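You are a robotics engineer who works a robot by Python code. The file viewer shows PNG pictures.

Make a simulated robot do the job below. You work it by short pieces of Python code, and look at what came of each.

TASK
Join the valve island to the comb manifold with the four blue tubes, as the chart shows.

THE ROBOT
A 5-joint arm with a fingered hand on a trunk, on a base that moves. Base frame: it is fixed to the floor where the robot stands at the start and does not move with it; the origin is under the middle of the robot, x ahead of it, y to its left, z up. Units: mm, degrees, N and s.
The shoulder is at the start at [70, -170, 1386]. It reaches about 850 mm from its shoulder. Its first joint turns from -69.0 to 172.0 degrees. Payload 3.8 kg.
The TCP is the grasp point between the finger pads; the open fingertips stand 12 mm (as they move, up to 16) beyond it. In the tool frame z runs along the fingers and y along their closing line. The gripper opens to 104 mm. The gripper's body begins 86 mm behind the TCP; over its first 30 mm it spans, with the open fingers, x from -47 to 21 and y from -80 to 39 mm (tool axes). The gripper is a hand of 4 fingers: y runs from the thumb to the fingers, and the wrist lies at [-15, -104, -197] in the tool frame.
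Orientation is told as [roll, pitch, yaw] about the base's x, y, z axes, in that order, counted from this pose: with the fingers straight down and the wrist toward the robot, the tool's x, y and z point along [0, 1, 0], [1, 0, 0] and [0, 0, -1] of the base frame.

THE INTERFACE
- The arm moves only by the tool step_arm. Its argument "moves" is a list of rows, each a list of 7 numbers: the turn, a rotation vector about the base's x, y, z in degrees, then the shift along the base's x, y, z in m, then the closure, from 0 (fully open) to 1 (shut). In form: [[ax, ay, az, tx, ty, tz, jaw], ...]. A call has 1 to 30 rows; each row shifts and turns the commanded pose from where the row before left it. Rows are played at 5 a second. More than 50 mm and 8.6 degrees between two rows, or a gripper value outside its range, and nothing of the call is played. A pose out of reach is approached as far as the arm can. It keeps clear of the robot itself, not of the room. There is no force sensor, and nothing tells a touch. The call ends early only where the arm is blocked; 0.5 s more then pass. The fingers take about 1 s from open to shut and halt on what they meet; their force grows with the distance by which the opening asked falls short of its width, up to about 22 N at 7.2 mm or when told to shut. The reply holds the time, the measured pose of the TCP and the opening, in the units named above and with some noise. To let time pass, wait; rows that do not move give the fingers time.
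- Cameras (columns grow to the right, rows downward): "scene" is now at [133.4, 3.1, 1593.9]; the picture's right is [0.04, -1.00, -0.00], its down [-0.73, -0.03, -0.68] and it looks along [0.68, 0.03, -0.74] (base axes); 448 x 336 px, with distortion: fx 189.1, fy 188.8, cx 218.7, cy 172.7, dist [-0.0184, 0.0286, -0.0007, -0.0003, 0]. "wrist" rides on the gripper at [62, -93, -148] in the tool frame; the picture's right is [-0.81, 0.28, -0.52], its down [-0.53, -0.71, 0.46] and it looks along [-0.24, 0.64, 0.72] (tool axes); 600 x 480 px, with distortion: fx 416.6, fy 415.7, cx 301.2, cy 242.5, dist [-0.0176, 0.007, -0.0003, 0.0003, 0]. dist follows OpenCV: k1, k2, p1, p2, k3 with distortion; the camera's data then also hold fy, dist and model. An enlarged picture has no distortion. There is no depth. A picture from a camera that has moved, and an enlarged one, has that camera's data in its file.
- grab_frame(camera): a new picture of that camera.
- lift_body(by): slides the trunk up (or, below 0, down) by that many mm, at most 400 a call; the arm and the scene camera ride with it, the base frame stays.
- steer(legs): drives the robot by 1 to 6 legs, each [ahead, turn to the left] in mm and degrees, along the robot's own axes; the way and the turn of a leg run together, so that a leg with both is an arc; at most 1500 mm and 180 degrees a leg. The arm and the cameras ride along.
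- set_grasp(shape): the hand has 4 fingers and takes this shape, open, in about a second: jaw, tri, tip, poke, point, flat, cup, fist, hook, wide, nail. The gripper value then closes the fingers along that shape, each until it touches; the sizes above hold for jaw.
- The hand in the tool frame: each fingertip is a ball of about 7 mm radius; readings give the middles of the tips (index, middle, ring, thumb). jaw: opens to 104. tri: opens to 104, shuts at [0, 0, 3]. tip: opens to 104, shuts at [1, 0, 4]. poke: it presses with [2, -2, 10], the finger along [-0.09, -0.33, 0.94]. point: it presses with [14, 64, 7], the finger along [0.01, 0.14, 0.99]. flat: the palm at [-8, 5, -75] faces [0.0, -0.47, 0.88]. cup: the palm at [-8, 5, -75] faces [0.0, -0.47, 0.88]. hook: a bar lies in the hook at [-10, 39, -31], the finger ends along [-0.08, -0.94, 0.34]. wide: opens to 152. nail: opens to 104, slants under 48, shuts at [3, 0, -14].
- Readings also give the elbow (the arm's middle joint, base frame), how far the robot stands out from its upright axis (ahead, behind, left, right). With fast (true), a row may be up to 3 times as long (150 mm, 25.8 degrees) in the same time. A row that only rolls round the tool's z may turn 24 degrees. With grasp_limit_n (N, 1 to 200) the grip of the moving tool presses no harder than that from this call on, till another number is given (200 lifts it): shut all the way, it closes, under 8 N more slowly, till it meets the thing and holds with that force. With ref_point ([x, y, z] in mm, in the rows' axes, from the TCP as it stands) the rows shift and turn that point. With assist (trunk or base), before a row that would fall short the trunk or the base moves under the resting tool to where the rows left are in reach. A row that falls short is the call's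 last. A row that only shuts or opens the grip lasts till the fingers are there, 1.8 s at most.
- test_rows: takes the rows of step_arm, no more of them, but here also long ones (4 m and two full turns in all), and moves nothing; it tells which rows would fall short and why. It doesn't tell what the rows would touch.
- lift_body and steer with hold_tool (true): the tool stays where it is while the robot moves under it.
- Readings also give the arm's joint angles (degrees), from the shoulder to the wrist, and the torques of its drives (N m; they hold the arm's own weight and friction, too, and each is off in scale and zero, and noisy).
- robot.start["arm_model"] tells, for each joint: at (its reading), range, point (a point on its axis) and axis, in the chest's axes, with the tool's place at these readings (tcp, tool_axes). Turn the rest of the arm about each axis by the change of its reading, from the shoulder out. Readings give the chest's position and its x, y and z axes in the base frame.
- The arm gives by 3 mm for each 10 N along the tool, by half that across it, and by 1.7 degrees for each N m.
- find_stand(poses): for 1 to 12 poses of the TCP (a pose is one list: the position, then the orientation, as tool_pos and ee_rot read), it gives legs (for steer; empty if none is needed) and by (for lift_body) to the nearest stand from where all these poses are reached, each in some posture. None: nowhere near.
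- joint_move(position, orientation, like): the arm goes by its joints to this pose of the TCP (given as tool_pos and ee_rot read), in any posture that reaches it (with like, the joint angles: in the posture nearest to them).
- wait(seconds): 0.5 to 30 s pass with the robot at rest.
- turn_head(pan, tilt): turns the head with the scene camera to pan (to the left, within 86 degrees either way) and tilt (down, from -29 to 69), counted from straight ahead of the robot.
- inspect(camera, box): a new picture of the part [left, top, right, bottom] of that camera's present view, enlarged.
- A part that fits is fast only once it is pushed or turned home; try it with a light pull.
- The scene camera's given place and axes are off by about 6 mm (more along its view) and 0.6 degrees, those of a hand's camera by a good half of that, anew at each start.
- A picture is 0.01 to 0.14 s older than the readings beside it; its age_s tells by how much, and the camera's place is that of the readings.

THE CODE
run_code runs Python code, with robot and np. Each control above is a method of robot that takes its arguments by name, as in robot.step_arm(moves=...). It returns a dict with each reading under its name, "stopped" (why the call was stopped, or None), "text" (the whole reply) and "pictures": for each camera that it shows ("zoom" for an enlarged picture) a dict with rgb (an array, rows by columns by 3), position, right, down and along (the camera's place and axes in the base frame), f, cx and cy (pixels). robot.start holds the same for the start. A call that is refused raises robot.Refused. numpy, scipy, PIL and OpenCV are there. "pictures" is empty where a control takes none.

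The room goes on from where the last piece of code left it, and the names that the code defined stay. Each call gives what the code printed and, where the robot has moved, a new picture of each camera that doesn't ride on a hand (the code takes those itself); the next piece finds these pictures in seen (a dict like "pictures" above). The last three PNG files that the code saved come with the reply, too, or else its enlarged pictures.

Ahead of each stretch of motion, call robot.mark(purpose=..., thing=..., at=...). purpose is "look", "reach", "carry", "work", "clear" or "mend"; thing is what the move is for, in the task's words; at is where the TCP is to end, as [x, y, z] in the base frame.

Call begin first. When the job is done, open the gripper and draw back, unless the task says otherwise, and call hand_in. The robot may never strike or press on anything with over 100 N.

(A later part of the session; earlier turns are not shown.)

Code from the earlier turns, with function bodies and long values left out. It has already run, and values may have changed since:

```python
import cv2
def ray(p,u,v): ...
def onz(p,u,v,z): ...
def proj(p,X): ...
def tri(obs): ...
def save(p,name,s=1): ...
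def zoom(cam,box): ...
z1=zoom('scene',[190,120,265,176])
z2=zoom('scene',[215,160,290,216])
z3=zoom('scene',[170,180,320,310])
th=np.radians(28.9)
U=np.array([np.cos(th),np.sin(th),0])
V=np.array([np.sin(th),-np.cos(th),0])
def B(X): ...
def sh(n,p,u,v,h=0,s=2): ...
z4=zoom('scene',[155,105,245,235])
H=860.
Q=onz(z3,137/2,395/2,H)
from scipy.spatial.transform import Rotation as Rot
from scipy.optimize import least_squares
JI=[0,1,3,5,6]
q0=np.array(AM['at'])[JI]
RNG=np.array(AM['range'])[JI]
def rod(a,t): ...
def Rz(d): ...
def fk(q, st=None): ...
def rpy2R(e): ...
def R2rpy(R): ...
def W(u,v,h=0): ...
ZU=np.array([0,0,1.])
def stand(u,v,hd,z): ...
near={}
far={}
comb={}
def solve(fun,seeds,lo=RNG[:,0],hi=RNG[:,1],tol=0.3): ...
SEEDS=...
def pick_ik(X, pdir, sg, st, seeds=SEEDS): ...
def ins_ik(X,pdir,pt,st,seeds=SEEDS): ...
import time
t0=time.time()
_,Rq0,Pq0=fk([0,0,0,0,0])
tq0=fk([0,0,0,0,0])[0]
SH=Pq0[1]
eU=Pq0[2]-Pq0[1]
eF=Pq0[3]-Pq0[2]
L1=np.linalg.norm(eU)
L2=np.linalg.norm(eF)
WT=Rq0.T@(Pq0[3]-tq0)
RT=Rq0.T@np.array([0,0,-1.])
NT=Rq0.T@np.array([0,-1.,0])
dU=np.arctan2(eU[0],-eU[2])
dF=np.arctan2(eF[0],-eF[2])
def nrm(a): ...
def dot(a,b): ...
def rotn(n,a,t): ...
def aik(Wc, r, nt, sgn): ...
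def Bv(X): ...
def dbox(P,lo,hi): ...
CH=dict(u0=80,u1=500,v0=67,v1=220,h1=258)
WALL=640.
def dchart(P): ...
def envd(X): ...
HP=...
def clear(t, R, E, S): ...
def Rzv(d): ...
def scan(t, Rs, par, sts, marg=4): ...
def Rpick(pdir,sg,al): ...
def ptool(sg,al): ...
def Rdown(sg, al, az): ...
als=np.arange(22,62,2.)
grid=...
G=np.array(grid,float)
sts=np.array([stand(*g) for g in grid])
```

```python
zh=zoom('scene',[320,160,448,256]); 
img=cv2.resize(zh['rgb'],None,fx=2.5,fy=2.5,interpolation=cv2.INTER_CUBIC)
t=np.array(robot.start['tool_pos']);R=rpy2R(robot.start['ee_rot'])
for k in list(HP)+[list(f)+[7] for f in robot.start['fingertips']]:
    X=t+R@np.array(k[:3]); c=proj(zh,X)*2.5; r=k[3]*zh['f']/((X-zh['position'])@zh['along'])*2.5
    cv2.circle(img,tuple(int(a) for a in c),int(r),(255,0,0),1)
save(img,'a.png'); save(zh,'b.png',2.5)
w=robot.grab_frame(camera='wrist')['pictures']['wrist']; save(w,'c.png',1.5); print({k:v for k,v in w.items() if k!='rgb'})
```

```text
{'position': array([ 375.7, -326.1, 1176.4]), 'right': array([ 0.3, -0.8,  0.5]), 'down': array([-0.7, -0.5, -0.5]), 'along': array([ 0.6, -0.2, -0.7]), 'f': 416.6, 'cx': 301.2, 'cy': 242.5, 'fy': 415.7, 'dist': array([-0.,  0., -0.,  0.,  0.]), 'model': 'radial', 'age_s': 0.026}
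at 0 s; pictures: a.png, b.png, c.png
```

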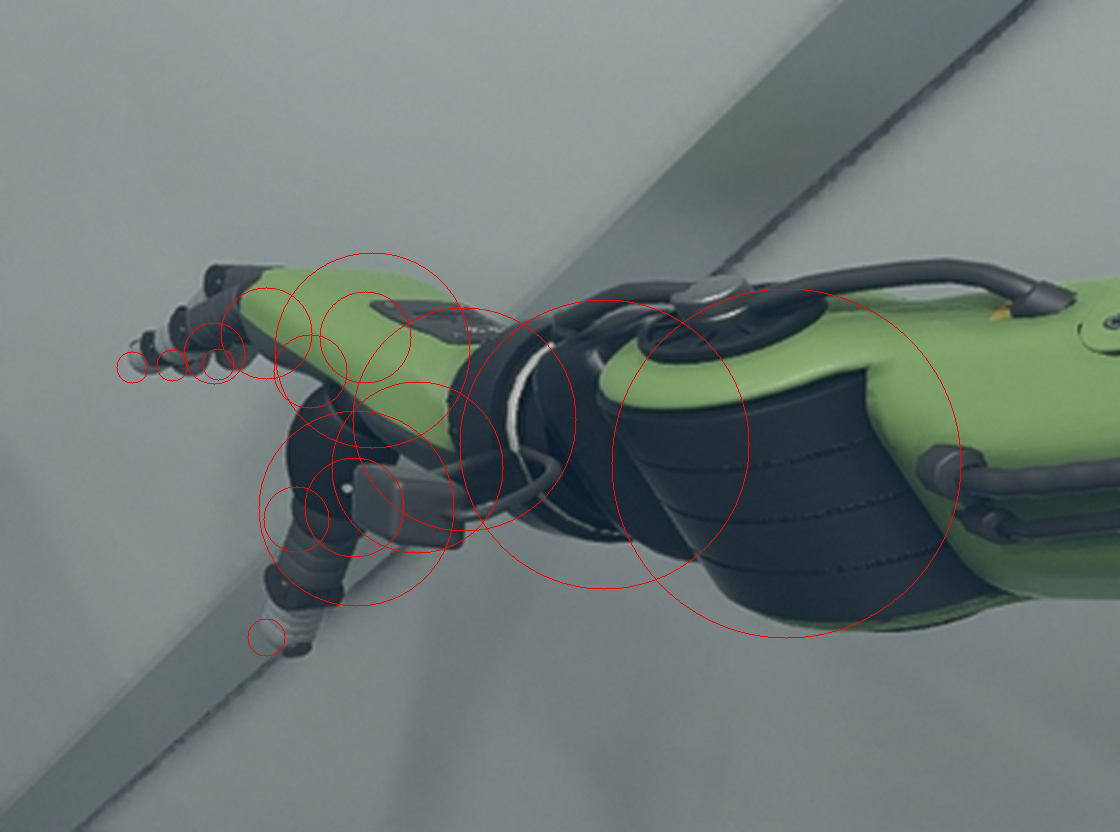

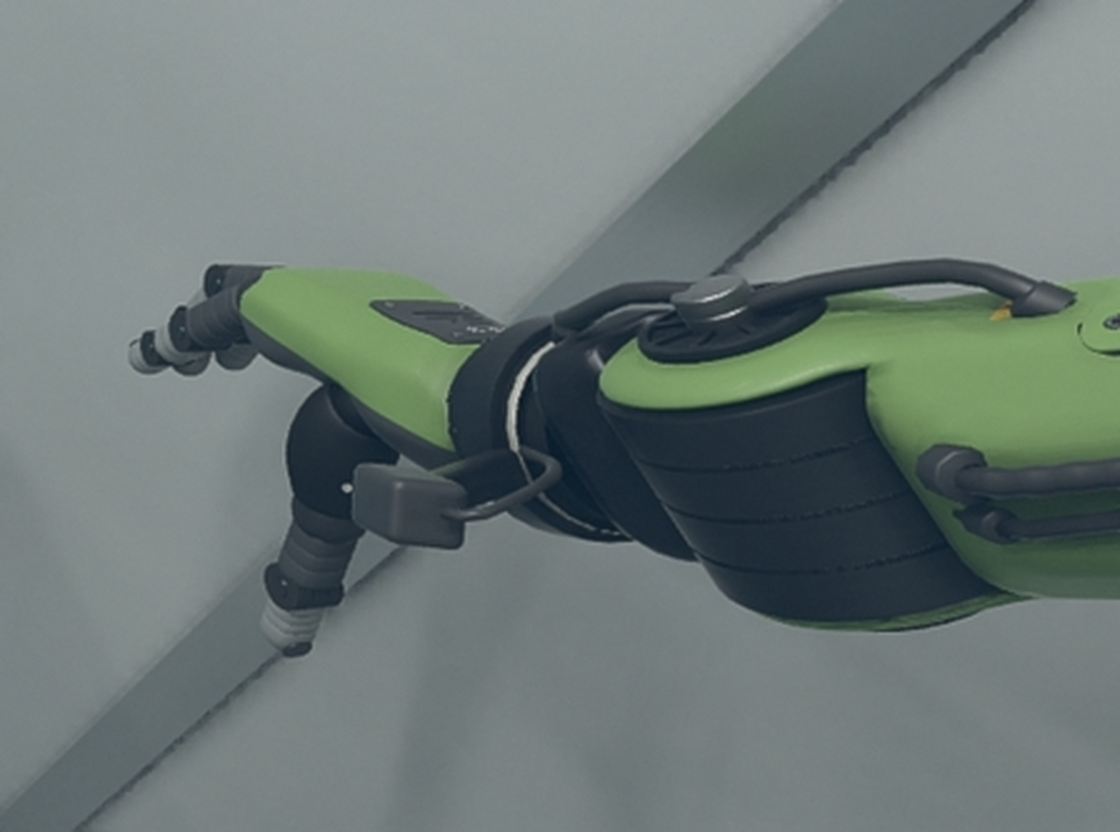

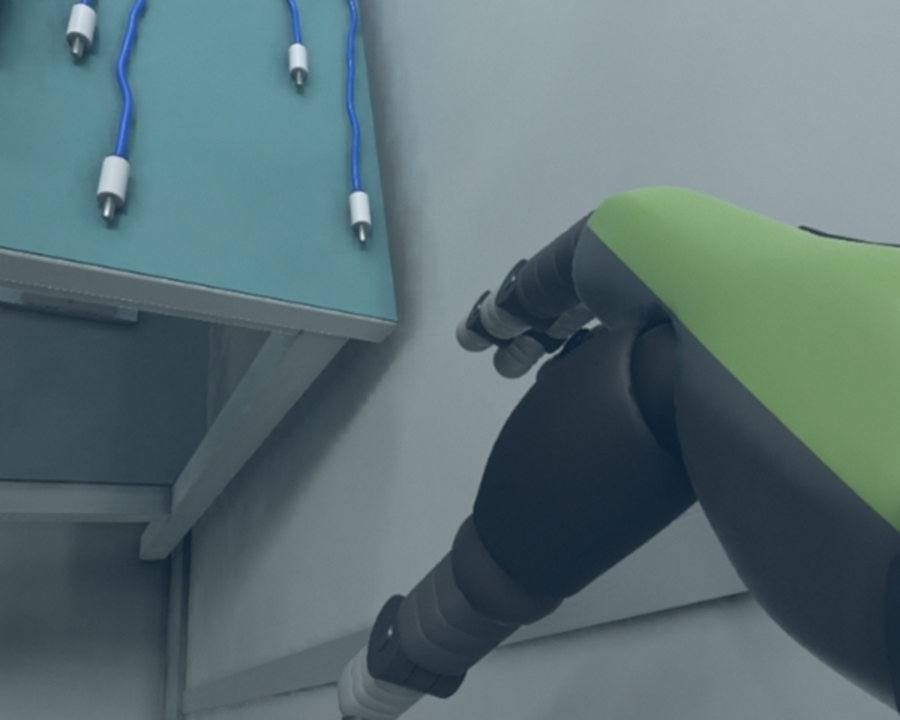

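```python
w0=w
obs=dict(t1=((z2,398/2,298/2),(w,81/1.5,21/1.5)),t2=((z2,634/2,495/2),(w,113/1.5,180/1.5)),t3=((z2,615/2,107/2),(w,298/1.5,59/1.5)),t4=((z3,683/2,26/2),(w,360/1.5,210/1.5)),corner=((z3,762/2,89/2),(w,398/1.5,321/1.5)))
for n,o in obs.items(): X,e=tri(o); print(n,X,B(X),e)
za=zoom('wrist',[25,70,125,170]); save(za,'a.png',1.5); print(za['f'],za['rgb'].shape)
for (u,v) in [(190,560),(188,700),(168,600),(167,700)]: print(B(onz(w,u/1.5,v/1.5,0)))
```

```text
t1 [ 719.4 -117.2  871.5] [177.5 394.6  11.5] [1.8, 1.8]
t2 [ 625.6 -201.6  871. ] [ 54.6 423.1  11. ] [2.3, 2.3]
t3 [ 834.6 -220.7  868. ] [228.3 540.9   8. ] [3.3, 3.3]
t4 [ 726.4 -325.   870.8] [ 83.2 579.9  10.8] [3.7, 3.7]
corner [ 662.6 -386.   862.8] [ -2.1 602.5   2.8] [2.4, 2.4]
1966.1 (479, 600, 3)
[  24.3  637.  -860. ]
[-194.8  640.3 -860. ]
[ -39.9  604.2 -860. ]
[-190.3  609.1 -860. ]
at 0 s; pictures: a.png
```

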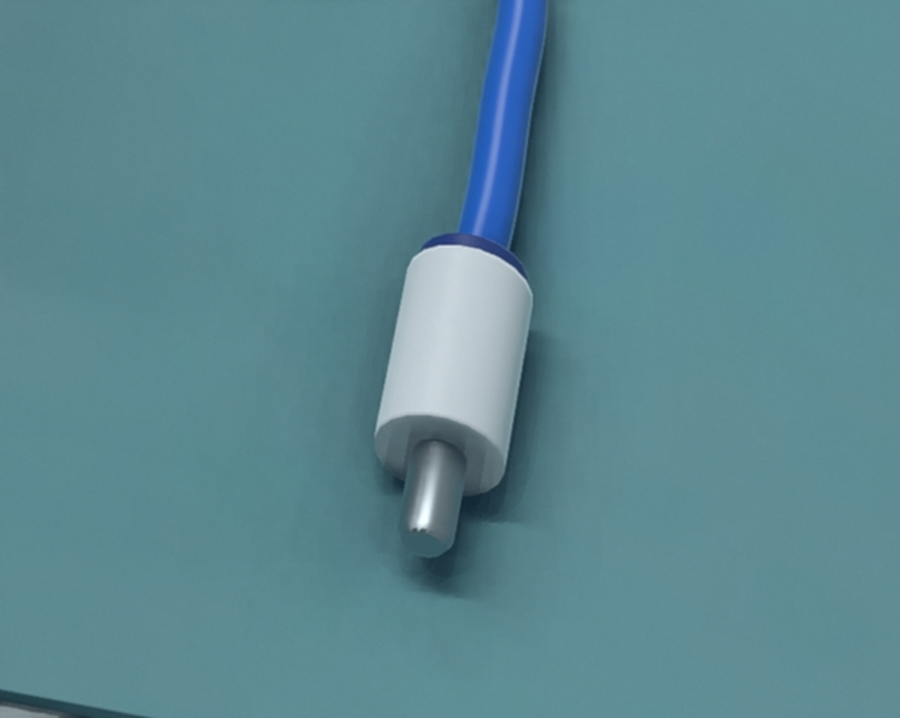

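```python
sh('strut',z4,565,488,2); sh('strut2',z4,497,515,2)
HP=np.array([[62,-93,-152,19],[40,-85,-155,14],[-15,-104,-197,46],[-15,-72,-153,37],[-13,-45,-120,31],[0,-10,-100,21],[-28,-10,-100,20],[-34,24,-75,14],[8,24,-75,14],[5,-45,-85,21],[0,-36,-42,12],[6,30,-42,11],[-28,25,-50,12]],float)
WALL=634.
def seg2(p,a,b):
    a=np.array(a,float);b=np.array(b,float);s=np.clip(((p-a)@(b-a))/((b-a)@(b-a)),0,1); return np.linalg.norm(p-a-s[...,None]*(b-a),axis=-1)
def dchart(P):
    p=P[...,1:]; du=lambda a,b:np.maximum(np.maximum(a-P[...,0],P[...,0]-b),0)
    return np.minimum(np.hypot(seg2(p,[CH['v0'],0],[CH['v1'],CH['h1']]),du(CH['u0'],CH['u1'])),np.hypot(seg2(p,[245,0],[170,175]),du(170,410)))
def Rvalve(sg,al,ro): return rod(V,np.radians(ro))@Rpick(V,sg,al)
valve={n:W(u,294,30) for n,u in zip('1234',(555,519,483,447))}
def report(s,G,tag,keys=2):
    print(tag,len(s))
    if len(s)==0: return
    gi=G[s[:,0].astype(int)]
    for key in sorted(set(map(tuple,gi[:,:keys]))):
        m=(gi[:,:keys]==key).all(1); ss=s[m]; g=gi[m]
        print('    ',np.array(key),len(ss),'hd %d..%d z %d..%d par %d..%d q2 %d..%d q6 %d..%d clr %d'%(g[:,2].min(),g[:,2].max(),g[:,3].min(),g[:,3].max(),ss[:,1].min(),ss[:,1].max(),ss[:,3].min(),ss[:,3].max(),ss[:,5].min(),ss[:,5].max(),ss[:,7].max()))
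gridF=[(u,v,hd,z) for u in range(300,1201,150) for v in (-310,-200) for hd in range(-140,11,10) for z in range(1040,1490,40)]
gridE=[(u,v,hd,z) for u in (-310,) for v in range(0,301,100) for hd in range(-60,91,10) for z in range(1000,1490,40)]
GA=np.array(gridF+gridE,float); stA=np.array([stand(*g) for g in GA])
ros=np.arange(-70,71,4.)
for n in '4':
  for sg in (1,-1):
    for al in (-20,0,20):
        def both(X,Rs,par,sts):
            s=scan(X,Rs,par,sts); return s
        s=scan(valve[n]-V*18,np.array([Rvalve(sg,al,r) for r in ros]),ros,stA); s=s[s[:,7]>5]; report(s,GA,(n,sg,al))
```

```text
strut [160.4 246.2   2. ]
strut2 [161.9 178.9   2. ]
('4', 1, -20) 20
     [-310.    0.] 3 hd 20..70 z 1120..1320 par 61..69 q2 64..127 q6 21..46 clr 7
     [-310.  100.] 2 hd 30..80 z 1200..1400 par 66..66 q2 52..123 q6 9..33 clr 6
     [-310.  200.] 3 hd 80..90 z 1400..1440 par 58..68 q2 47..62 q6 15..30 clr 9
     [-310.  300.] 1 hd 90..90 z 1440..1440 par 69..69 q2 52..52 q6 6..6 clr 6
     [ 300. -310.] 1 hd -40..-40 z 1200..1200 par 66..66 q2 124..124 q6 38..38 clr 6
     [ 300. -200.] 2 hd -50..-40 z 1120..1240 par 66..68 q2 119..138 q6 15..26 clr 6
     [ 450. -310.] 1 hd -60..-60 z 1160..1160 par 61..61 q2 140..140 q6 50..50 clr 7
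     [ 450. -200.] 1 hd -60..-60 z 1240..1240 par 62..62 q2 134..134 q6 25..25 clr 7
     [ 900. -310.] 3 hd -70..-70 z 1240..1320 par 4..9 q2 43..47 q6 -108..-92 clr 7
     [ 900. -200.] 2 hd -80..-70 z 1360..1480 par 1..5 q2 36..36 q6 -104..-78 clr 7
     [1050. -200.] 1 hd -80..-80 z 1320..1320 par 1..1 q2 47..47 q6 -86..-86 clr 6
('4', 1, 0) 95
     [ 450. -310.] 1 hd -20..-20 z 1480..1480 par -18..-18 q2 33..33 q6 -101..-101 clr 11
     [ 600. -310.] 3 hd -30..-20 z 1440..1480 par -29..-19 q2 36..38 q6 -106..-94 clr 25
     [ 750. -310.] 8 hd -50..-30 z 1360..1480 par -27..-7 q2 38..46 q6 -107..-80 clr 25
     [ 750. -200.] 4 hd -50..-40 z 1440..1480 par -26..-11 q2 36..39 q6 -105..-93 clr 25
     [ 900. -310.] 18 hd -70..-40 z 1200..1440 par -52..2 q2 38..59 q6 -110..-67 clr 29
     [ 900. -200.] 16 hd -80..-40 z 1280..1480 par -29..0 q2 37..52 q6 -108..-74 clr 29
     [1050. -310.] 15 hd -80..-60 z 1040..1320 par -53..3 q2 47..78 q6 -101..-66 clr 29
     [1050. -200.] 29 hd -100..-50 z 1120..1440 par -51..9 q2 31..77 q6 -108..-54 clr 29
     [1200. -200.] 1 hd -70..-70 z 1280..1280 par -28..-28 q2 63..63 q6 -54..-54 clr 11
('4', 1, 20) 213
     [ 300. -310.] 2 hd 0..0 z 1440..1480 par -24..-19 q2 34..36 q6 -108..-96 clr 20
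     [ 450. -310.] 4 hd -10..0 z 1440..1480 par -39..-21 q2 34..37 q6 -109..-97 clr 29
     [ 600. -310.] 9 hd -30..0 z 1400..1480 par -48..-9 q2 33..43 q6 -106..-83 clr 29
     [ 750. -310.] 23 hd -60..-10 z 1280..1480 par -50..-3 q2 34..55 q6 -109..-68 clr 29
     [ 750. -200.] 7 hd -50..-40 z 1360..1480 par -24..-3 q2 40..50 q6 -108..-76 clr 15
     [ 900. -310.] 41 hd -80..-20 z 1120..1480 par -50..-2 q2 40..71 q6 -108..-43 clr 29
     [ 900. -200.] 24 hd -90..-50 z 1160..1480 par -35..-2 q2 40..68 q6 -110..-57 clr 29
     [1050. -310.] 38 hd -90..-40 z 1040..1400 par -51..-2 q2 39..88 q6 -94..-34 clr 29
     [1050. -200.] 40 hd -100..-40 z 1040..1480 par -48..-2 q2 35..90 q6 -98..-29 clr 29
     [1200. -200.] 25 hd -100..-60 z 1040..1320 par -50..-6 q2 39..94 q6 -71..-27 clr 29
('4', -1, -20) 0
('4', -1, 0) 74
     [-310.    0.] 13 hd 20..60 z 1080..1400 par 5..25 q2 50..133 q6 -25..4 clr 11
     [-310.  100.] 25 hd -10..80 z 1160..1480 par 1..25 q2 -9..121 q6 -43..8 clr 11
     [-310.  200.] 9 hd 20..90 z 1200..1480 par 3..18 q2 13..57 q6 -63..1 clr 11
     [-310.  300.] 16 hd 30..50 z 1160..1480 par -3..22 q2 16..41 q6 -84..-26 clr 11
     [ 300. -310.] 4 hd -40..0 z 1200..1440 par -8..0 q2 63..132 q6 12..23 clr 10
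     [ 300. -200.] 3 hd -20..0 z 1360..1480 par -5..4 q2 53..90 q6 -9..6 clr 11
     [ 450. -310.] 1 hd -50..-50 z 1240..1240 par -6..-6 q2 123..123 q6 21..21 clr 7
     [ 450. -200.] 1 hd -50..-50 z 1280..1280 par 7..7 q2 99..99 q6 9..9 clr 9
     [ 600. -200.] 2 hd -70..-60 z 1240..1320 par -1..0 q2 106..120 q6 18..23 clr 9
('4', -1, 20) 0
at 0 s; pictures: none, as the robot has not moved
```

```python
als=np.arange(-5,30,2.)
gridF=[(u,v,hd,z) for u in range(450,1101,150) for v in (-310,-200) for hd in range(-100,41,5) for z in range(1040,1490,40)]
GF=np.array(gridF,float); stF=np.array([stand(*g) for g in GF])
for X in [(680,399),(558,444),(729,545),(588,585),(620,480)]:
    s=scan(W(*X,11),np.array([Rpick(U,1,a) for a in als]),als,stF); s=s[s[:,7]>3]; report(s,GF,X)
als=np.arange(18,62,2.)
grid=[(u,v,hd,z) for u in (-310,-400) for v in range(-200,301,100) for hd in range(-60,91,5) for z in range(1000,1490,40)]
GE=np.array(grid,float); stE=np.array([stand(*g) for g in grid])
for n in near:
  for sg in (-1,1):
    s=scan(near[n]+[0,0,4],np.array([Rpick(-U,sg,a) for a in als]),als,stE); 
    c=np.bincount(s[:,8].astype(int)[s[:,7]<=3],minlength=6); s=s[s[:,7]>3]; report(s,GE,(n,sg,c))
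```

```text
(680, 399) 312
     [ 450. -310.] 17 hd -45..40 z 1400..1480 par 4..19 q2 14..140 q6 -52..9 clr 22
     [ 450. -200.] 6 hd 0..40 z 1400..1480 par 7..18 q2 38..62 q6 -43..-20 clr 22
     [ 600. -310.] 76 hd -90..35 z 1120..1480 par 1..20 q2 -16..141 q6 -84..2 clr 22
     [ 600. -200.] 29 hd -90..0 z 1280..1480 par 1..20 q2 -17..74 q6 -71..-22 clr 22
     [ 750. -310.] 60 hd -100..20 z 1040..1440 par 1..20 q2 -17..142 q6 -88..-2 clr 22
     [ 750. -200.] 52 hd -100..-30 z 1200..1480 par 1..18 q2 -17..132 q6 -87..-18 clr 22
     [ 900. -310.] 19 hd -75..10 z 1040..1400 par 1..19 q2 58..140 q6 -75..22 clr 22
     [ 900. -200.] 11 hd -80..5 z 1120..1440 par 5..20 q2 57..141 q6 -84..-6 clr 22
     [1050. -310.] 21 hd -80..-15 z 1040..1320 par 2..20 q2 61..138 q6 -71..48 clr 22
     [1050. -200.] 21 hd -90..-10 z 1040..1440 par 2..20 q2 51..139 q6 -88..38 clr 22
(558, 444) 0
(729, 545) 255
     [ 450. -310.] 12 hd -25..-10 z 1040..1160 par -4..6 q2 41..60 q6 -75..-54 clr 40
     [ 450. -200.] 9 hd -30..40 z 1320..1400 par -3..28 q2 26..134 q6 -46..8 clr 40
     [ 600. -310.] 22 hd -55..20 z 1040..1240 par -4..28 q2 18..116 q6 -83..33 clr 40
     [ 600. -200.] 59 hd -85..40 z 1160..1440 par -4..28 q2 -14..142 q6 -91..13 clr 40
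     [ 750. -310.] 15 hd -65..-5 z 1040..1240 par -4..24 q2 17..109 q6 -79..33 clr 38
     [ 750. -200.] 75 hd -95..30 z 1040..1440 par -4..28 q2 -15..142 q6 -92..4 clr 40
     [ 900. -310.] 7 hd -50..-30 z 1040..1160 par 16..24 q2 91..120 q6 35..47 clr 39
     [ 900. -200.] 31 hd -100..20 z 1040..1360 par -4..28 q2 -8..142 q6 -72..38 clr 40
     [1050. -200.] 25 hd -75..-5 z 1040..1320 par -2..27 q2 63..137 q6 -66..48 clr 40
(588, 585) 113
     [ 450. -200.] 23 hd -50..40 z 1040..1400 par -4..28 q2 18..138 q6 -81..10 clr 8
     [ 600. -310.] 1 hd -45..-45 z 1080..1080 par -4..-4 q2 40..40 q6 -62..-62 clr 4
     [ 600. -200.] 34 hd -45..35 z 1080..1360 par 0..28 q2 54..142 q6 -88..15 clr 8
     [ 750. -200.] 35 hd -90..20 z 1040..1320 par -4..27 q2 0..139 q6 -80..34 clr 8
     [ 900. -200.] 20 hd -70..-25 z 1040..1240 par 3..26 q2 74..135 q6 25..53 clr 8
(620, 480) 296
     [ 450. -310.] 13 hd 30..40 z 1040..1280 par 14..26 q2 126..135 q6 -83..-49 clr 34
     [ 450. -200.] 29 hd -20..40 z 1200..1480 par -2..28 q2 35..142 q6 -87..3 clr 36
     [ 600. -310.] 38 hd -60..40 z 1040..1360 par -4..28 q2 16..142 q6 -92..17 clr 37
     [ 600. -200.] 27 hd -70..30 z 1240..1480 par -2..26 q2 4..141 q6 -76..2 clr 40
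     [ 750. -310.] 33 hd -90..20 z 1040..1320 par -4..27 q2 -1..136 q6 -87..25 clr 40
     [ 750. -200.] 72 hd -100..15 z 1080..1480 par -4..27 q2 -12..142 q6 -89..0 clr 40
     [ 900. -310.] 20 hd -70..-25 z 1040..1240 par 8..28 q2 74..137 q6 23..47 clr 36
     [ 900. -200.] 29 hd -80..5 z 1040..1400 par -2..28 q2 54..140 q6 -81..38 clr 40
     [1050. -200.] 35 hd -85..-15 z 1040..1320 par -4..28 q2 67..141 q6 -70..55 clr 40
('t1', -1, array([ 0,  0, 53,  0, 36,  0])) 0
('t1', 1, array([1, 8, 0, 0, 0, 0])) 83
     [-400.  100.] 4 hd 25..30 z 1000..1080 par 18..26 q2 117..124 q6 92..108 clr 6
     [-400.  200.] 12 hd 25..40 z 1000..1160 par 20..39 q2 110..129 q6 79..104 clr 6
     [-400.  300.] 26 hd 30..60 z 1000..1240 par 18..51 q2 94..130 q6 57..109 clr 6
     [-310.    0.] 2 hd 10..10 z 1040..1080 par 20..23 q2 128..130 q6 95..103 clr 6
     [-310.  100.] 9 hd 10..20 z 1000..1160 par 19..45 q2 126..135 q6 72..108 clr 6
     [-310.  200.] 17 hd 15..30 z 1000..1200 par 19..57 q2 118..135 q6 61..105 clr 6
     [-310.  300.] 13 hd 30..45 z 1000..1240 par 22..57 q2 106..124 q6 45..95 clr 5
('t2', -1, array([ 0,  0, 11,  0, 14,  0])) 88
     [-400. -200.] 22 hd 5..25 z 1080..1320 par 18..45 q2 48..72 q6 -110..-77 clr 37
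     [-400. -100.] 14 hd 10..25 z 1280..1440 par 18..47 q2 41..52 q6 -108..-70 clr 37
     [-400.    0.] 9 hd 15..30 z 1360..1480 par 22..44 q2 35..41 q6 -109..-79 clr 36
     [-400.  100.] 3 hd 25..30 z 1440..1480 par 25..39 q2 31..33 q6 -103..-93 clr 35
     [-400.  200.] 1 hd 35..35 z 1480..1480 par 36..36 q2 26..26 q6 -103..-103 clr 25
     [-400.  300.] 2 hd 40..40 z 1480..1480 par 18..37 q2 21..22 q6 -108..-107 clr 37
     [-310. -200.] 18 hd -5..15 z 1200..1440 par 18..47 q2 42..54 q6 -108..-60 clr 37
     [-310. -100.] 12 hd 0..20 z 1320..1480 par 18..46 q2 37..43 q6 -109..-75 clr 37
     [-310.    0.] 6 hd 10..25 z 1400..1480 par 19..43 q2 33..35 q6 -110..-90 clr 37
     [-310.  100.] 1 hd 25..25 z 1480..1480 par 35..35 q2 27..27 q6 -104..-104 clr 27
('t2', 1, array([ 0, 32,  0,  0,  0,  0])) 42
     [-400.  100.] 8 hd 5..10 z 1000..1160 par 20..40 q2 129..138 q6 74..107 clr 35
     [-400.  200.] 15 hd 10..25 z 1000..1200 par 20..56 q2 122..137 q6 62..102 clr 31
     [-400.  300.] 2 hd 35..35 z 1120..1160 par 50..57 q2 114..114 q6 78..86 clr 7
     [-310.  100.] 6 hd -5..0 z 1000..1200 par 19..49 q2 134..142 q6 58..102 clr 37
     [-310.  200.] 11 hd 5..15 z 1000..1200 par 29..56 q2 130..140 q6 53..91 clr 21
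('t3', -1, array([0, 0, 1, 0, 0, 0])) 62
     [-400.  100.] 11 hd 30..50 z 1040..1240 par 18..33 q2 53..81 q6 -109..-93 clr 37
     [-400.  200.] 7 hd 35..50 z 1200..1320 par 21..39 q2 45..64 q6 -108..-92 clr 36
     [-400.  300.] 3 hd 40..45 z 1320..1360 par 22..31 q2 40..46 q6 -107..-99 clr 36
     [-310. -100.] 3 hd 25..30 z 1040..1120 par 18..18 q2 69..78 q6 -92..-86 clr 28
     [-310.    0.] 17 hd 15..40 z 1040..1320 par 18..44 q2 48..80 q6 -110..-82 clr 37
     [-310.  100.] 12 hd 20..40 z 1240..1400 par 20..49 q2 41..59 q6 -109..-83 clr 36
     [-310.  200.] 6 hd 25..35 z 1360..1440 par 21..39 q2 35..42 q6 -107..-83 clr 36
     [-310.  300.] 3 hd 35..40 z 1400..1440 par 25..33 q2 31..34 q6 -108..-93 clr 35
('t3', 1, array([ 0, 16,  0,  0,  0,  0])) 0
('t4', -1, array([0, 0, 0, 0, 0, 0])) 143
     [-400. -100.] 12 hd 15..30 z 1000..1160 par 18..23 q2 62..85 q6 -95..-80 clr 5
     [-400.    0.] 22 hd 10..40 z 1000..1320 par 18..55 q2 47..84 q6 -109..-80 clr 5
     [-400.  100.] 15 hd 15..35 z 1240..1440 par 18..57 q2 39..58 q6 -110..-71 clr 5
     [-400.  200.] 9 hd 20..35 z 1360..1480 par 19..50 q2 35..44 q6 -110..-78 clr 5
     [-400.  300.] 5 hd 30..40 z 1400..1480 par 18..51 q2 29..37 q6 -104..-91 clr 5
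     [-310. -100.] 35 hd 0..30 z 1000..1320 par 19..55 q2 49..84 q6 -110..-73 clr 5
     [-310.    0.] 22 hd 0..25 z 1240..1440 par 18..59 q2 41..58 q6 -110..-69 clr 5
     [-310.  100.] 14 hd 5..30 z 1320..1480 par 20..58 q2 35..46 q6 -110..-78 clr 5
     [-310.  200.] 7 hd 15..30 z 1400..1480 par 21..51 q2 31..35 q6 -108..-89 clr 5
     [-310.  300.] 2 hd 30..35 z 1480..1480 par 41..51 q2 27..28 q6 -105..-100 clr 5
('t4', 1, array([ 0, 24,  0,  0,  0,  0])) 0
at 0 s; pictures: none, as the robot has not moved
```

```python
def envd(X):
    P=Bv(X)
    return np.stack([dbox(P,[0,0,-900],[3000,606,3]),WALL-P[...,1],dchart(P),dbox(P,[402,325,0],[600,380,88]),np.minimum(dbox(P,[128,310,0],[293,352,32]),dbox(P,[148,322,0],[273,340,48])),dbox(P,[765,50,0],[1100,340,170])],-1)
def show(s,G,lim=60):
    for r in s[:lim]:
        print('   ',G[int(r[0])].astype(int),'par %.0f'%r[1],r[2:7].round().astype(int),'clr %.0f(%d)'%(r[7],r[8]),'elb',r[9:].round().astype(int))
grid=[(u,v,hd,z) for u in (-340,) for v in (150,200,) for hd in range(-30,51,5) for z in range(1000,1490,50)]
GE=np.array(grid,float); stE=np.array([stand(*g) for g in grid])
als=np.arange(26,54,2.)
for n,sg in (('t1',1),('t2',1),('t3',-1),('t4',-1)):
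    s=scan(near[n]+[0,0,4],np.array([Rpick(-U,sg,a) for a in als]),als,stE); print(n,sg); show(s[s[:,7]>0],GE)
azs=np.arange(-90,131,4.)
grid=[(u,v,hd,z) for u in (-340,) for v in (175,) for hd in (-20,0,15,30) for z in (1100,1200,1300,1400)]
GE=np.array(grid,float); stE=np.array([stand(*g) for g in grid])
for n,sg in (('A',1),('B',1),('C',-1),('D',-1)):
    s=scan(comb[n]+[0,0,18],np.array([Rdown(sg,40,a) for a in azs]),azs,stE); print(n,sg); show(s[s[:,7]>-20],GE)
```

```text
t1 1
    [-340  150   20 1000] par 35 [-47 130  61  99  92] clr 10(4) elb [ 43 467 266]
    [-340  150   20 1050] par 32 [-51 129  64  92  87] clr 11(4) elb [ 48 470 300]
    [-340  150   20 1100] par 27 [-54 127  68  82  82] clr 13(4) elb [ 49 476 336]
    [-340  150   25 1050] par 41 [-56 124  56 102  91] clr 10(4) elb [ 72 455 273]
    [-340  150   25 1100] par 36 [-59 123  60  93  85] clr 10(4) elb [ 72 459 310]
    [-340  150   25 1150] par 29 [-61 121  65  81  79] clr 12(4) elb [ 69 467 350]
    [-340  200   20 1000] par 29 [-41 132  74  86  94] clr 12(4) elb [ 31 513 294]
    [-340  200   20 1050] par 27 [-45 131  76  79  89] clr 13(4) elb [ 39 515 326]
    [-340  200   25 1000] par 41 [-45 127  66  98 100] clr 10(4) elb [ 60 498 264]
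    [-340  200   25 1050] par 38 [-50 126  68  91  94] clr 10(4) elb [ 67 499 297]
    [-340  200   25 1100] par 33 [-53 125  71  82  88] clr 11(4) elb [ 70 502 333]
    [-340  200   25 1150] par 26 [-56 123  75  71  82] clr 13(4) elb [ 70 509 370]
    [-340  200   30 1000] par 51 [-49 122  59 108 104] clr 6(0) elb [ 82 486 235]
    [-340  200   30 1050] par 47 [-53 121  61 101  98] clr 10(4) elb [ 88 485 270]
    [-340  200   30 1100] par 42 [-57 120  63  92  92] clr 10(4) elb [ 90 486 308]
    [-340  200   30 1150] par 35 [-60 119  67  81  85] clr 10(4) elb [ 89 491 347]
    [-340  200   35 1100] par 49 [-60 115  57 100  94] clr 8(0) elb [105 471 285]
t2 1
    [-340  150    5 1000] par 41 [-43 140  84  92  91] clr 16(0) elb [-38 514 308]
    [-340  150    5 1050] par 39 [-49 139  85  85  87] clr 18(0) elb [-24 515 337]
    [-340  150    5 1100] par 34 [-53 138  87  76  81] clr 21(0) elb [-17 519 369]
    [-340  150    5 1150] par 26 [-56 136  90  65  74] clr 28(0) elb [-18 528 403]
    [-340  150   10 1100] par 48 [-59 135  78  89  87] clr 10(0) elb [ 17 505 335]
    [-340  200    5 1000] par 26 [-33 141  99  73  90] clr 16(1) elb [-71 563 345]
    [-340  200   10 1000] par 44 [-40 136  91  88  98] clr 12(0) elb [-23 554 309]
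    [-340  200   10 1050] par 42 [-46 136  91  81  93] clr 14(0) elb [ -7 552 339]
    [-340  200   10 1100] par 38 [-51 136  92  73  87] clr 19(0) elb [  3 553 370]
    [-340  200   10 1150] par 31 [-54 134  95  62  80] clr 20(1) elb [  7 559 403]
    [-340  200   15 1100] par 51 [-57 131  85  85  93] clr 6(0) elb [ 33 540 338]
    [-340  200   15 1150] par 43 [-60 130  87  74  85] clr 14(0) elb [ 37 542 374]
t3 -1
    [-340  150   30 1300] par 31 [  28   47   42 -107   73] clr 30(0) elb [ 45 408 248]
    [-340  150   30 1350] par 27 [ 27  44  36 -96  78] clr 32(0) elb [ 43 397 286]
    [-340  150   35 1300] par 37 [  30   50   30 -103   69] clr 27(0) elb [ 74 383 265]
    [-340  150   35 1350] par 32 [ 31  47  22 -92  75] clr 30(0) elb [ 75 370 307]
    [-340  150   40 1250] par 45 [  31   56   25 -108   61] clr 23(0) elb [ 97 371 242]
    [-340  150   40 1300] par 40 [ 32  53  17 -97  67] clr 26(0) elb [100 357 284]
    [-340  200   30 1350] par 26 [  24   41   46 -104   82] clr 32(0) elb [ 31 437 268]
    [-340  200   35 1350] par 34 [  28   44   32 -101   78] clr 29(0) elb [ 66 409 288]
    [-340  200   35 1400] par 27 [ 28  41  25 -89  84] clr 32(0) elb [ 62 398 328]
    [-340  200   40 1300] par 43 [  31   50   26 -107   69] clr 24(0) elb [ 94 395 266]
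t4 -1
    [-340  150   20 1400] par 36 [  11   38   55 -104   77] clr 5(1) elb [-71 456 283]
    [-340  150   20 1450] par 29 [  9  36  50 -92  84] clr 5(1) elb [-80 447 323]
    [-340  150   25 1400] par 45 [  14   40   41 -103   72] clr 5(1) elb [-30 433 295]
    [-340  150   25 1450] par 37 [ 14  37  34 -90  79] clr 5(1) elb [-32 421 336]
    [-340  150   30 1400] par 50 [ 17  42  26 -98  69] clr 5(1) elb [  8 406 308]
    [-340  150   30 1450] par 42 [ 19  39  17 -83  76] clr 5(1) elb [ 13 391 353]
    [-340  200   20 1400] par 33 [   7   35   67 -110   83] clr 5(1) elb [-91 497 268]
    [-340  200   25 1400] par 44 [  11   37   52 -111   76] clr 5(1) elb [-45 473 279]
    [-340  200   25 1450] par 37 [ 10  34  46 -99  83] clr 5(1) elb [-52 463 320]
    [-340  200   30 1450] par 45 [ 16  36  29 -95  78] clr 5(1) elb [ -5 433 334]
A 1
    [-340  175    0 1400] par -42 [  8  -4  86 -35 -68] clr 30(4) elb [-195  321  208]
    [-340  175   15 1400] par -38 [ -2  15  95 -36 -46] clr 30(4) elb [-186  400  212]
    [-340  175   30 1100] par 68 [-38 111  68  88  -5] clr 29(4) elb [ 50 510 319]
    [-340  175   30 1200] par -38 [-35  96 130 -61  46] clr 22(1) elb [ 13 557 352]
    [-340  175   30 1200] par 50 [-41 101  79  64  -4] clr 26(4) elb [ 27 544 368]
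    [-340  175   30 1300] par 15 [-39  81  96  19   1] clr -3(1) elb [-37 582 379]
    [-340  175   30 1400] par -26 [-20  41  99 -23 -17] clr 31(4) elb [-136  510  289]
    [-340  175    0 1100] par -39 [ 31  -5 121 -93 -68] clr -10(0) elb [-70 314 -34]
    [-340  175   30 1200] par -54 [ -5  50 129 -85   0] clr 25(2) elb [-54 506 120]
B 1
    [-340  175    0 1400] par -42 [  2  -4  94 -37 -68] clr 30(4) elb [-231  318  203]
    [-340  175   15 1100] par -16 [-25 118 133 -31  49] clr -5(1) elb [-58 584 373]
    [-340  175   15 1400] par -37 [ -8  16 102 -36 -45] clr 30(4) elb [-219  413  212]
    [-340  175   30 1200] par -41 [-33  87 137 -70  38] clr 6(1) elb [-13 573 307]
    [-340  175   30 1200] par 65 [-47 106  76  75 -13] clr 28(4) elb [ 44 526 380]
    [-340  175   30 1300] par 31 [-44  85  92  36  -7] clr 1(1) elb [-23 578 400]
    [-340  175   30 1400] par -17 [-28  45 102 -16 -16] clr 33(4) elb [-150  540  316]
    [-340  175    0 1100] par -39 [ 28  -6 129 -97 -69] clr 0(0) elb [-88 310 -46]
    [-340  175   15 1100] par -48 [  23   19  136 -103  -42] clr -19(0) elb [-54 390 -44]
    [-340  175   30 1200] par -52 [-12  55 136 -86   7] clr 30(4) elb [-66 535 146]
C -1
    [-340  175    0 1300] par 42 [ -5   5 117 -53  69] clr 30(4) elb [-270  372  100]
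    [-340  175    0 1400] par 43 [ -7   4  98 -32  67] clr 30(4) elb [-280  366  200]
    [-340  175   15 1300] par 50 [-19  36 121 -46 103] clr 30(4) elb [-238  527  170]
    [-340  175   15 1400] par 52 [-18  26 102 -27  92] clr 30(4) elb [-253  480  240]
    [-340  175   30 1300] par 110 [-42  79  88  33 121] clr -7(1) elb [-45 586 374]
    [-340  175   30 1400] par 80 [-35  53  90   6 113] clr 12(1) elb [-141  567  353]
    [-340  175    0 1100] par 40 [ 18   5 138 -98  69] clr 30(4) elb [-135  373  -71]
D -1
    [-340  175    0 1300] par 42 [-11   5 122 -52  69] clr 44(4) elb [-306  376  103]
    [-340  175    0 1400] par 43 [-13   4 103 -32  68] clr 44(4) elb [-315  369  203]
    [-340  175   15 1300] par 56 [-27  42 124 -39 108] clr 14(1) elb [-254  565  204]
    [-340  175   15 1400] par 55 [-24  28 105 -24  93] clr 44(4) elb [-278  497  253]
    [-340  175   30 1300] par 120 [-46  82  88  40 116] clr -6(1) elb [-38 585 386]
    [-340  175   30 1400] par 87 [-39  55  91  12 110] clr 2(1) elb [-145  577  369]
at 0 s; pictures: none, as the robot has not moved
```

```python
robot.mark(purpose='reach',thing='blue tube',at=[float(x) for x in near['t1']])
r=robot.set_grasp(shape='tip'); print(r['text'])
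zh=zoom('scene',[325,180,389,240]); save(zh,'a.png',2)
w=robot.grab_frame(camera='wrist')['pictures']['wrist']; save(w,'b.png',1.5)
```

```text
time: 0.9
tool_pos: [470.6, -388.4, 1028.6]
ee_rot: [0.0, 0.0, 0.0]
opening: 103.3
shape: tip
fingertips: [[1.1, 57.8, 2.7], [-9.5, -4.0, -42.1], [-24.9, -7.4, -50.2], [0.1, -59.8, 1.8]]
joint angles: [-53.0, 120.9, 0.0, 109.5, 0.0, -19.5, 120.9]
joint torques: [9.5, 7.6, 0.83, -0.38, 0.22, -0.25, 0.09]
elbow: [225.7, -458.4, 1466.9]
trunk travel left (down, up): [-839.0, 101.0]
robot x, y, heading: [1.0, 0.9, -0.2]
stands out: [538.0, 272.0, 309.0, 536.0]
chest position: [-0.9, -1.0, 1386.2]
chest axes: [[1.0, 0.0, 0.0], [0.0, 1.0, 0.0003], [0.0, -0.0003, 1.0]]
head pan, tilt: [2.4, 47.3]
at 1 s; pictures: scene, a.png, b.png
```

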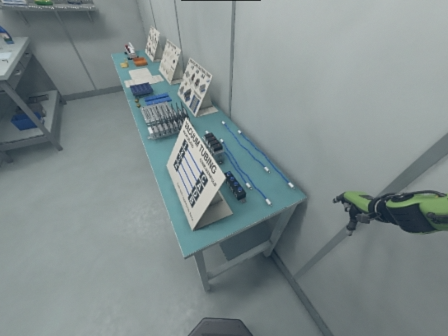

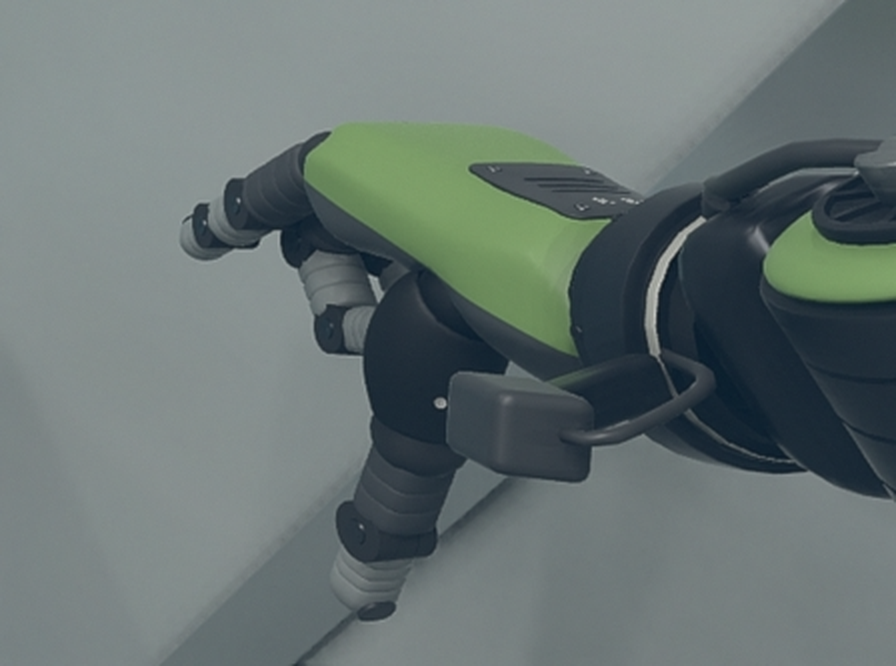

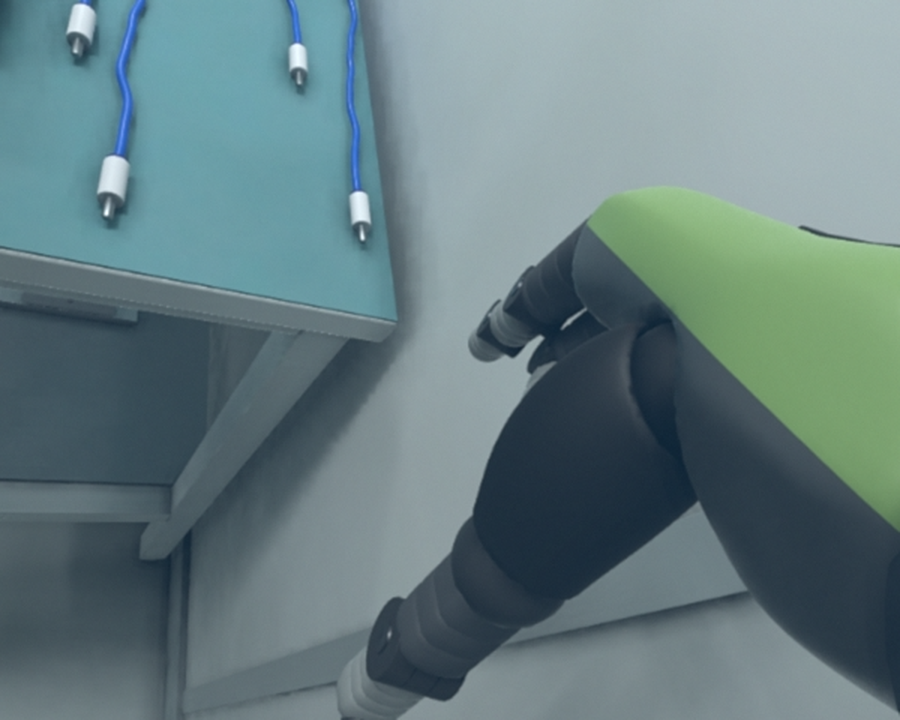

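```python
HP=np.array([[62,-93,-152,19],[40,-85,-155,14],[-15,-104,-197,46],[-15,-72,-153,37],[-13,-45,-120,31],[0,-10,-100,21],[-28,-10,-100,20],[-34,24,-75,14],[8,24,-75,14],[5,-45,-85,21],[0,-36,-42,12],[4,30,-42,11],[-28,28,-44,10],[-27,10,-39,9],[-11,12,-31,9]],float)
als=np.arange(24,52,2.)
grid=[(u,v,hd,z) for u in (-320,-360) for v in range(-100,251,50) for hd in range(-20,71,5) for z in range(1000,1490,40)]
GE=np.array(grid,float); stE=np.array([stand(*g) for g in grid])
for ro in (0,8,15):
  for yw in (0,-10,10):
    d=Rz(yw)@(-U)
    s=scan(near['t1']+[0,0,4],np.array([rod(U,np.radians(ro))@Rpick(d,-1,a) for a in als]),als,stE)
    if len(s): 
        s=s[np.argsort(-s[:,7])]; print('roll',ro,'yaw',yw,len(s),(s[:,7]>5).sum(), 'wrist',B(near['t1']+rod(U,np.radians(ro))@Rpick(d,-1,35)@WT)); show(s,GE,5)
```

```text
roll 0 yaw 0 78 28 wrist [283.2 294.6 176.7]
    [-320 -100   15 1280] par 24 [  23   46   61 -107   70] clr 8(4) elb [-31 248 212]
    [-320   50   25 1400] par 26 [  14   35   59 -105   87] clr 8(4) elb [-17 312 278]
    [-360    0   25 1360] par 25 [  21   41   49 -101   81] clr 8(4) elb [-21 273 271]
    [-360 -100   20 1240] par 26 [  29   50   52 -107   66] clr 8(4) elb [-24 236 204]
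    [-360  150   40 1480] par 26 [ 26  33  19 -83  96] clr 8(4) elb [ 36 280 377]
roll 0 yaw -10 37 16 wrist [299.8 313.7 176.7]
    [-320    0   20 1360] par 25 [  21   37   54 -109   87] clr 10(4) elb [ -8 286 259]
    [-360  200   35 1440] par 25 [  27   29   35 -102  104] clr 10(4) elb [ 20 338 328]
    [-360   50   30 1400] par 27 [ 30  38  27 -96  90] clr 10(4) elb [ 27 264 323]
    [-360  150   35 1440] par 27 [ 31  32  23 -95  99] clr 10(4) elb [ 39 299 348]
    [-360  100   30 1400] par 27 [  27   35   37 -104   94] clr 10(4) elb [ 14 301 304]
roll 0 yaw 10 117 19 wrist [263.5 278.6 176.7]
    [-360  150   40 1480] par 26 [ 15  33  38 -88  92] clr 7(4) elb [  0 310 352]
    [-360  250   45 1480] par 25 [ 15  29  44 -96 100] clr 7(4) elb [  0 363 341]
    [-360    0   25 1360] par 26 [ 16  41  58 -99  75] clr 7(4) elb [-42 285 262]
    [-360  -50   20 1280] par 26 [  20   46   65 -107   66] clr 7(4) elb [-50 275 207]
    [-320 -100   15 1280] par 27 [  19   46   67 -104   63] clr 6(4) elb [-46 255 206]
roll 8 yaw 0 78 48 wrist [283.2 319.3 189.5]
    [-320    0   15 1360] par 25 [  22   34   59 -105   75] clr 15(4) elb [-29 296 253]
    [-320  100   25 1480] par 24 [ 20  28  40 -89  88] clr 15(4) elb [  2 313 350]
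    [-320   50   25 1480] par 26 [ 26  32  25 -80  83] clr 15(4) elb [ 28 271 372]
    [-320    0   20 1440] par 25 [ 25  34  35 -86  78] clr 15(4) elb [  5 263 337]
    [-320  200   30 1480] par 25 [ 18  24  47 -98  96] clr 15(4) elb [  2 367 334]
roll 8 yaw -10 47 27 wrist [299.8 338.2 186.9]
    [-320    0   15 1360] par 25 [  28   34   49 -106   80] clr 17(4) elb [ -5 288 266]
    [-320  200   25 1440] par 25 [  23   22   51 -108  100] clr 17(4) elb [  4 375 301]
    [-320  150   25 1480] par 24 [ 26  24  33 -93  97] clr 17(4) elb [ 23 332 357]
    [-320   50   20 1440] par 24 [ 28  30  33 -93  88] clr 17(4) elb [ 18 290 336]
    [-360   50   20 1360] par 24 [  32   34   44 -106   84] clr 17(4) elb [ -8 302 275]
roll 8 yaw 10 135 83 wrist [263.5 303.5 191.8]
    [-320    0   15 1360] par 25 [  17   35   67 -103   69] clr 14(4) elb [-51 305 244]
    [-320    0   20 1440] par 26 [ 18  34  47 -86  73] clr 14(4) elb [-23 275 322]
    [-360  200   35 1480] par 25 [ 19  28  43 -90  90] clr 14(4) elb [-13 355 345]
    [-360  100   30 1480] par 24 [ 21  32  34 -80  82] clr 14(4) elb [-10 299 362]
    [-360  100   25 1400] par 25 [  18   32   59 -101   79] clr 14(4) elb [-42 338 276]
roll 15 yaw 0 95 66 wrist [283.2 342.2 197.9]
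    [-320    0   10 1360] par 25 [  29   31   54 -103   69] clr 21(4) elb [-26 296 259]
    [-320   50   15 1440] par 25 [ 27  27  41 -91  76] clr 21(4) elb [ -9 304 326]
    [-320    0   15 1440] par 25 [ 33  31  27 -82  71] clr 21(4) elb [ 14 267 353]
    [-320  100   15 1400] par 25 [  23   25   60 -106   79] clr 21(4) elb [-29 347 268]
    [-320  250   25 1440] par 25 [  20   18   60 -107   93] clr 21(4) elb [-16 413 287]
roll 15 yaw -10 31 22 wrist [299.8 360.6 192.9]
    [-360    0   15 1320] par 25 [  42   35   35 -104   73] clr 23(4) elb [  2 282 273]
    [-320  100   15 1400] par 28 [  31   25   44 -106   83] clr 23(4) elb [  7 335 292]
    [-360  150   20 1400] par 27 [  37   24   34 -103   87] clr 23(4) elb [  9 346 312]
    [-360  100   20 1400] par 27 [ 40  29  24 -96  82] clr 23(4) elb [ 22 314 332]
    [-320  200   20 1440] par 29 [  30   19   40 -104   92] clr 22(0) elb [ 18 374 318]
roll 15 yaw 10 149 114 wrist [263.5 326.8 202. ]
    [-320 -100    5 1240] par 26 [  36   38   61 -108   48] clr 20(4) elb [-36 257 183]
    [-320 -100    5 1280] par 25 [  35   37   56 -102   50] clr 20(4) elb [-39 250 214]
    [-320    0   10 1360] par 26 [  24   31   62 -101   62] clr 20(4) elb [-47 301 247]
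    [-320   50   15 1440] par 24 [ 21  28  52 -90  71] clr 20(4) elb [-38 313 310]
    [-320  100   20 1480] par 25 [ 19  26  47 -86  77] clr 20(4) elb [-25 330 341]
at 1 s; pictures: none, as the robot has not moved
```

```python
from scipy.interpolate import CubicSpline
LAST=r
def cur(r=None):
    r=r or LAST; c=r['chest position']; ax=r['chest axes'][0]
    return np.array(r['joint angles'])[JI],np.array([c[0],c[1],np.degrees(np.arctan2(ax[1],ax[0])),c[2]])
def sb(st): b=B([st[0],st[1],0]); return np.array([b[0],b[1],st[2]-np.degrees(th),st[3]])
def clr(q,st):
    t,R,P=fk(q,st); return clear(t[None],R[None],P[2][None],P[1][None])[0]
def drive(st,legs,n=12):
    out=[];x,y,h,z=st
    for a,t in legs:
        for i in range(n):
            hm=np.radians(h+t/n/2); x+=a/n*np.cos(hm);y+=a/n*np.sin(hm);h+=t/n; out.append((x,y,h,z))
    return np.array(out)
qn,stn=cur(); print(qn,sb(stn))
als=np.arange(22,54,2.); azs=np.arange(-90,171,4.)
grid=[(-322,110,hd,z) for hd in range(-6,31,3) for z in (1060,1120,1180)]
GE=np.array(grid,float); stE=np.array([stand(*g) for g in grid])
for n,sg in (('t1',1),('t2',1)):
    s=scan(near[n]+[0,0,4],np.array([Rpick(-U,sg,a) for a in als]),als,stE); print(n,sg); show(s[s[:,7]>0],GE)
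grid=[(-322,110,hd,z) for hd in range(0,31,6) for z in (1120,1180)]
GE=np.array(grid,float); stE=np.array([stand(*g) for g in grid])
for n,sg in (('A',1),('B',1)):
    s=scan(comb[n]+[0,0,18],np.array([Rdown(sg,32,a) for a in azs]),azs,stE); print(n,sg); show(s[(s[:,7]>-20)&(s[:,3]>80)],GE)
tg=stand(-322,110,18,stn[3])
for a1 in (0,40,80):
    f=lambda p:drive(stn,[(a1,p[0]),(p[1],p[2])])[-1,:3]-tg[:3]
    s=least_squares(f,[-60,150,110]); d=drive(stn,[(a1,s.x[0]),(s.x[1],s.x[2])]); print(a1,s.x,np.array([sb(a) for a in d]).max(0))
```

```text
[-53.  120.9 109.5 -19.5 120.9] [-396.9  -55.3  -28.9 1386.2]
t1 1
    [-322  110   15 1060] par 29 [-53 131  64  91  82] clr 9(4) elb [ 45 452 310]
    [-322  110   15 1120] par 22 [-56 129  70  78  75] clr 11(4) elb [ 44 462 354]
    [-322  110   18 1060] par 35 [-56 129  59  97  84] clr 9(4) elb [ 62 442 293]
    [-322  110   18 1120] par 28 [-59 127  64  85  77] clr 9(4) elb [ 61 450 338]
    [-322  110   21 1060] par 41 [-59 126  54 103  86] clr 9(4) elb [ 76 433 276]
t2 1
    [-322  110    0 1060] par 38 [-52 142  81  87  81] clr 14(0) elb [-22 488 340]
    [-322  110    0 1120] par 31 [-56 140  85  75  74] clr 19(0) elb [-19 497 381]
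    [-322  110    3 1060] par 48 [-57 140  76  96  85] clr 6(0) elb [  4 480 316]
    [-322  110    3 1120] par 40 [-61 139  79  84  78] clr 13(0) elb [  6 486 359]
A 1
    [-322  110   12 1120] par -12 [-23 100 124 -18  23] clr 1(1) elb [-100  578  300]
    [-322  110   12 1120] par 14 [-24 101 107  23  12] clr 2(1) elb [-98 577 304]
    [-322  110   18 1120] par 40 [-29 102  86  60   1] clr 23(4) elb [-43 547 307]
    [-322  110   18 1180] par -27 [-25  81 128 -41  13] clr 12(1) elb [-95 567 259]
    [-322  110   18 1180] par 29 [-32  95  92  44  -1] clr 21(1) elb [-60 558 330]
    [-322  110   24 1120] par 56 [-35 103  71  82  -7] clr 23(4) elb [  7 511 306]
    [-322  110   24 1180] par 46 [-37  97  77  68  -9] clr 23(4) elb [ -8 525 334]
    [-322  110   30 1120] par 69 [-42 104  58  99 -17] clr 26(4) elb [ 54 469 300]
    [-322  110   30 1180] par 59 [-43  97  64  86 -16] clr 24(4) elb [ 36 488 331]
B 1
    [-322  110   12 1120] par -25 [-24  99 137 -42  28] clr 0(1) elb [-101  579  296]
    [-322  110   12 1120] par 33 [-27 103  99  47   3] clr 7(1) elb [-90 572 314]
    [-322  110   12 1180] par -13 [-27  85 127 -22   8] clr -10(1) elb [-135  589  281]
    [-322  110   12 1180] par 18 [-31  94 107  26   1] clr -5(1) elb [-110  584  327]
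    [-322  110   18 1120] par 53 [-33 105  83  73  -6] clr 23(4) elb [-32 538 318]
    [-322  110   18 1180] par 42 [-36  98  88  59  -8] clr 23(4) elb [-48 552 343]
    [-322  110   24 1120] par 70 [-41 108  69  93 -17] clr 26(4) elb [ 25 494 319]
    [-322  110   24 1180] par 59 [-43 101  75  79 -17] clr 24(4) elb [  5 515 346]
    [-322  110   30 1180] par 73 [-51 103  62  95 -27] clr 27(4) elb [ 55 470 344]
    [-322  110   30 1180] par -60 [-40  96 140 -92  53] clr 14(2) elb [ 30 492 326]
0 [-120.3  265.8  167.2] [-322.   114.2   18.  1386.2]
40 [-111.8  210.6  158.7] [-322.   113.5   18.  1386.2]
80 [-102.7  155.7  149.6] [-322.   112.6   18.  1386.2]
at 1 s; pictures: none, as the robot has not moved
```

```python
tg=stand(-322,110,20,stn[3])
f=lambda p:drive(stn,[(25,p[0]),(p[1],0),(35,p[2])])[-1,:3]-tg[:3]
s=least_squares(f,[-40,150,90]); legs=[(25,s.x[0]),(s.x[1],0),(35,s.x[2])]; print(legs)
D=drive(stn,legs,8)
qp=np.array([-59,126,64,88,80.])
best=[]
for q1 in (-45,-35,-25,-15):
 for q2 in (130,136,142):
  for q4 in (110,120,130):
   for q6 in (-20,10,40):
    q=np.array([q1,q2,q4,q6,105.]); c=np.array([clr(q,d) for d in D]).min(0)
    t,R,P=fk(q); best.append((c.min(),np.abs(q-qn).sum()+np.abs(q-qp).sum(),q,c,t,P[3]))
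for b in sorted([b for b in best if b[0]>35],key=lambda b:b[1])[:12]: print(b)
def rows_from(poses,jaws,start):
    rows=[];t0,R0_=start
    for (t,R),j in zip(poses,jaws):
        rv=Rot.from_matrix(R@R0_.T).as_rotvec(degrees=True); rows.append([float(x) for x in np.r_[rv,(t-t0)/1000,j]]); t0,R0_=t,R
    return rows
def jpath(qs,st,dmax=38,amax=7.,ease=True,nmin=2):
    qs=np.array(qs,float)
    d=np.r_[0,np.cumsum(np.linalg.norm(np.diff(qs,axis=0),axis=1)+1e-6)]
    from scipy.interpolate import PchipInterpolator
    sp=PchipInterpolator(d,qs) if len(qs)>2 else (lambda s:qs[0]+np.outer(np.atleast_1d(s)/d[-1],qs[1]-qs[0]))
    ss=np.linspace(0,d[-1],120); Qs=sp(ss); F=[fk(q,st) for q in Qs]
    c=[0]
    for a,b in zip(F[:-1],F[1:]): c.append(c[-1]+max(np.linalg.norm(b[0]-a[0])/dmax,np.degrees(Rot.from_matrix(b[1]@a[1].T).magnitude())/amax,1e-6))
    for k in range(1,len(c)): c[k]=max(c[k],c[k-1]+np.abs(Qs[k]-Qs[k-1]).max()/9.)
    L=c[-1]; n=max(nmin,int(np.ceil(L+(2 if ease else 0))))
    w=np.ones(n)
    if ease and n>3: w[0]=.4;w[-1]=.3;w[-2]=.7
    if ease and n>5: w[1]=.8
    cw=np.cumsum(w)/w.sum()*L
    return sp(np.interp(cw,c,ss))
```

```text
[(25, np.float64(-47.12677414525674)), (np.float64(135.40027997563675), 0), (35, np.float64(96.02677414525672))]
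at 1 s; pictures: none, as the robot has not moved
```

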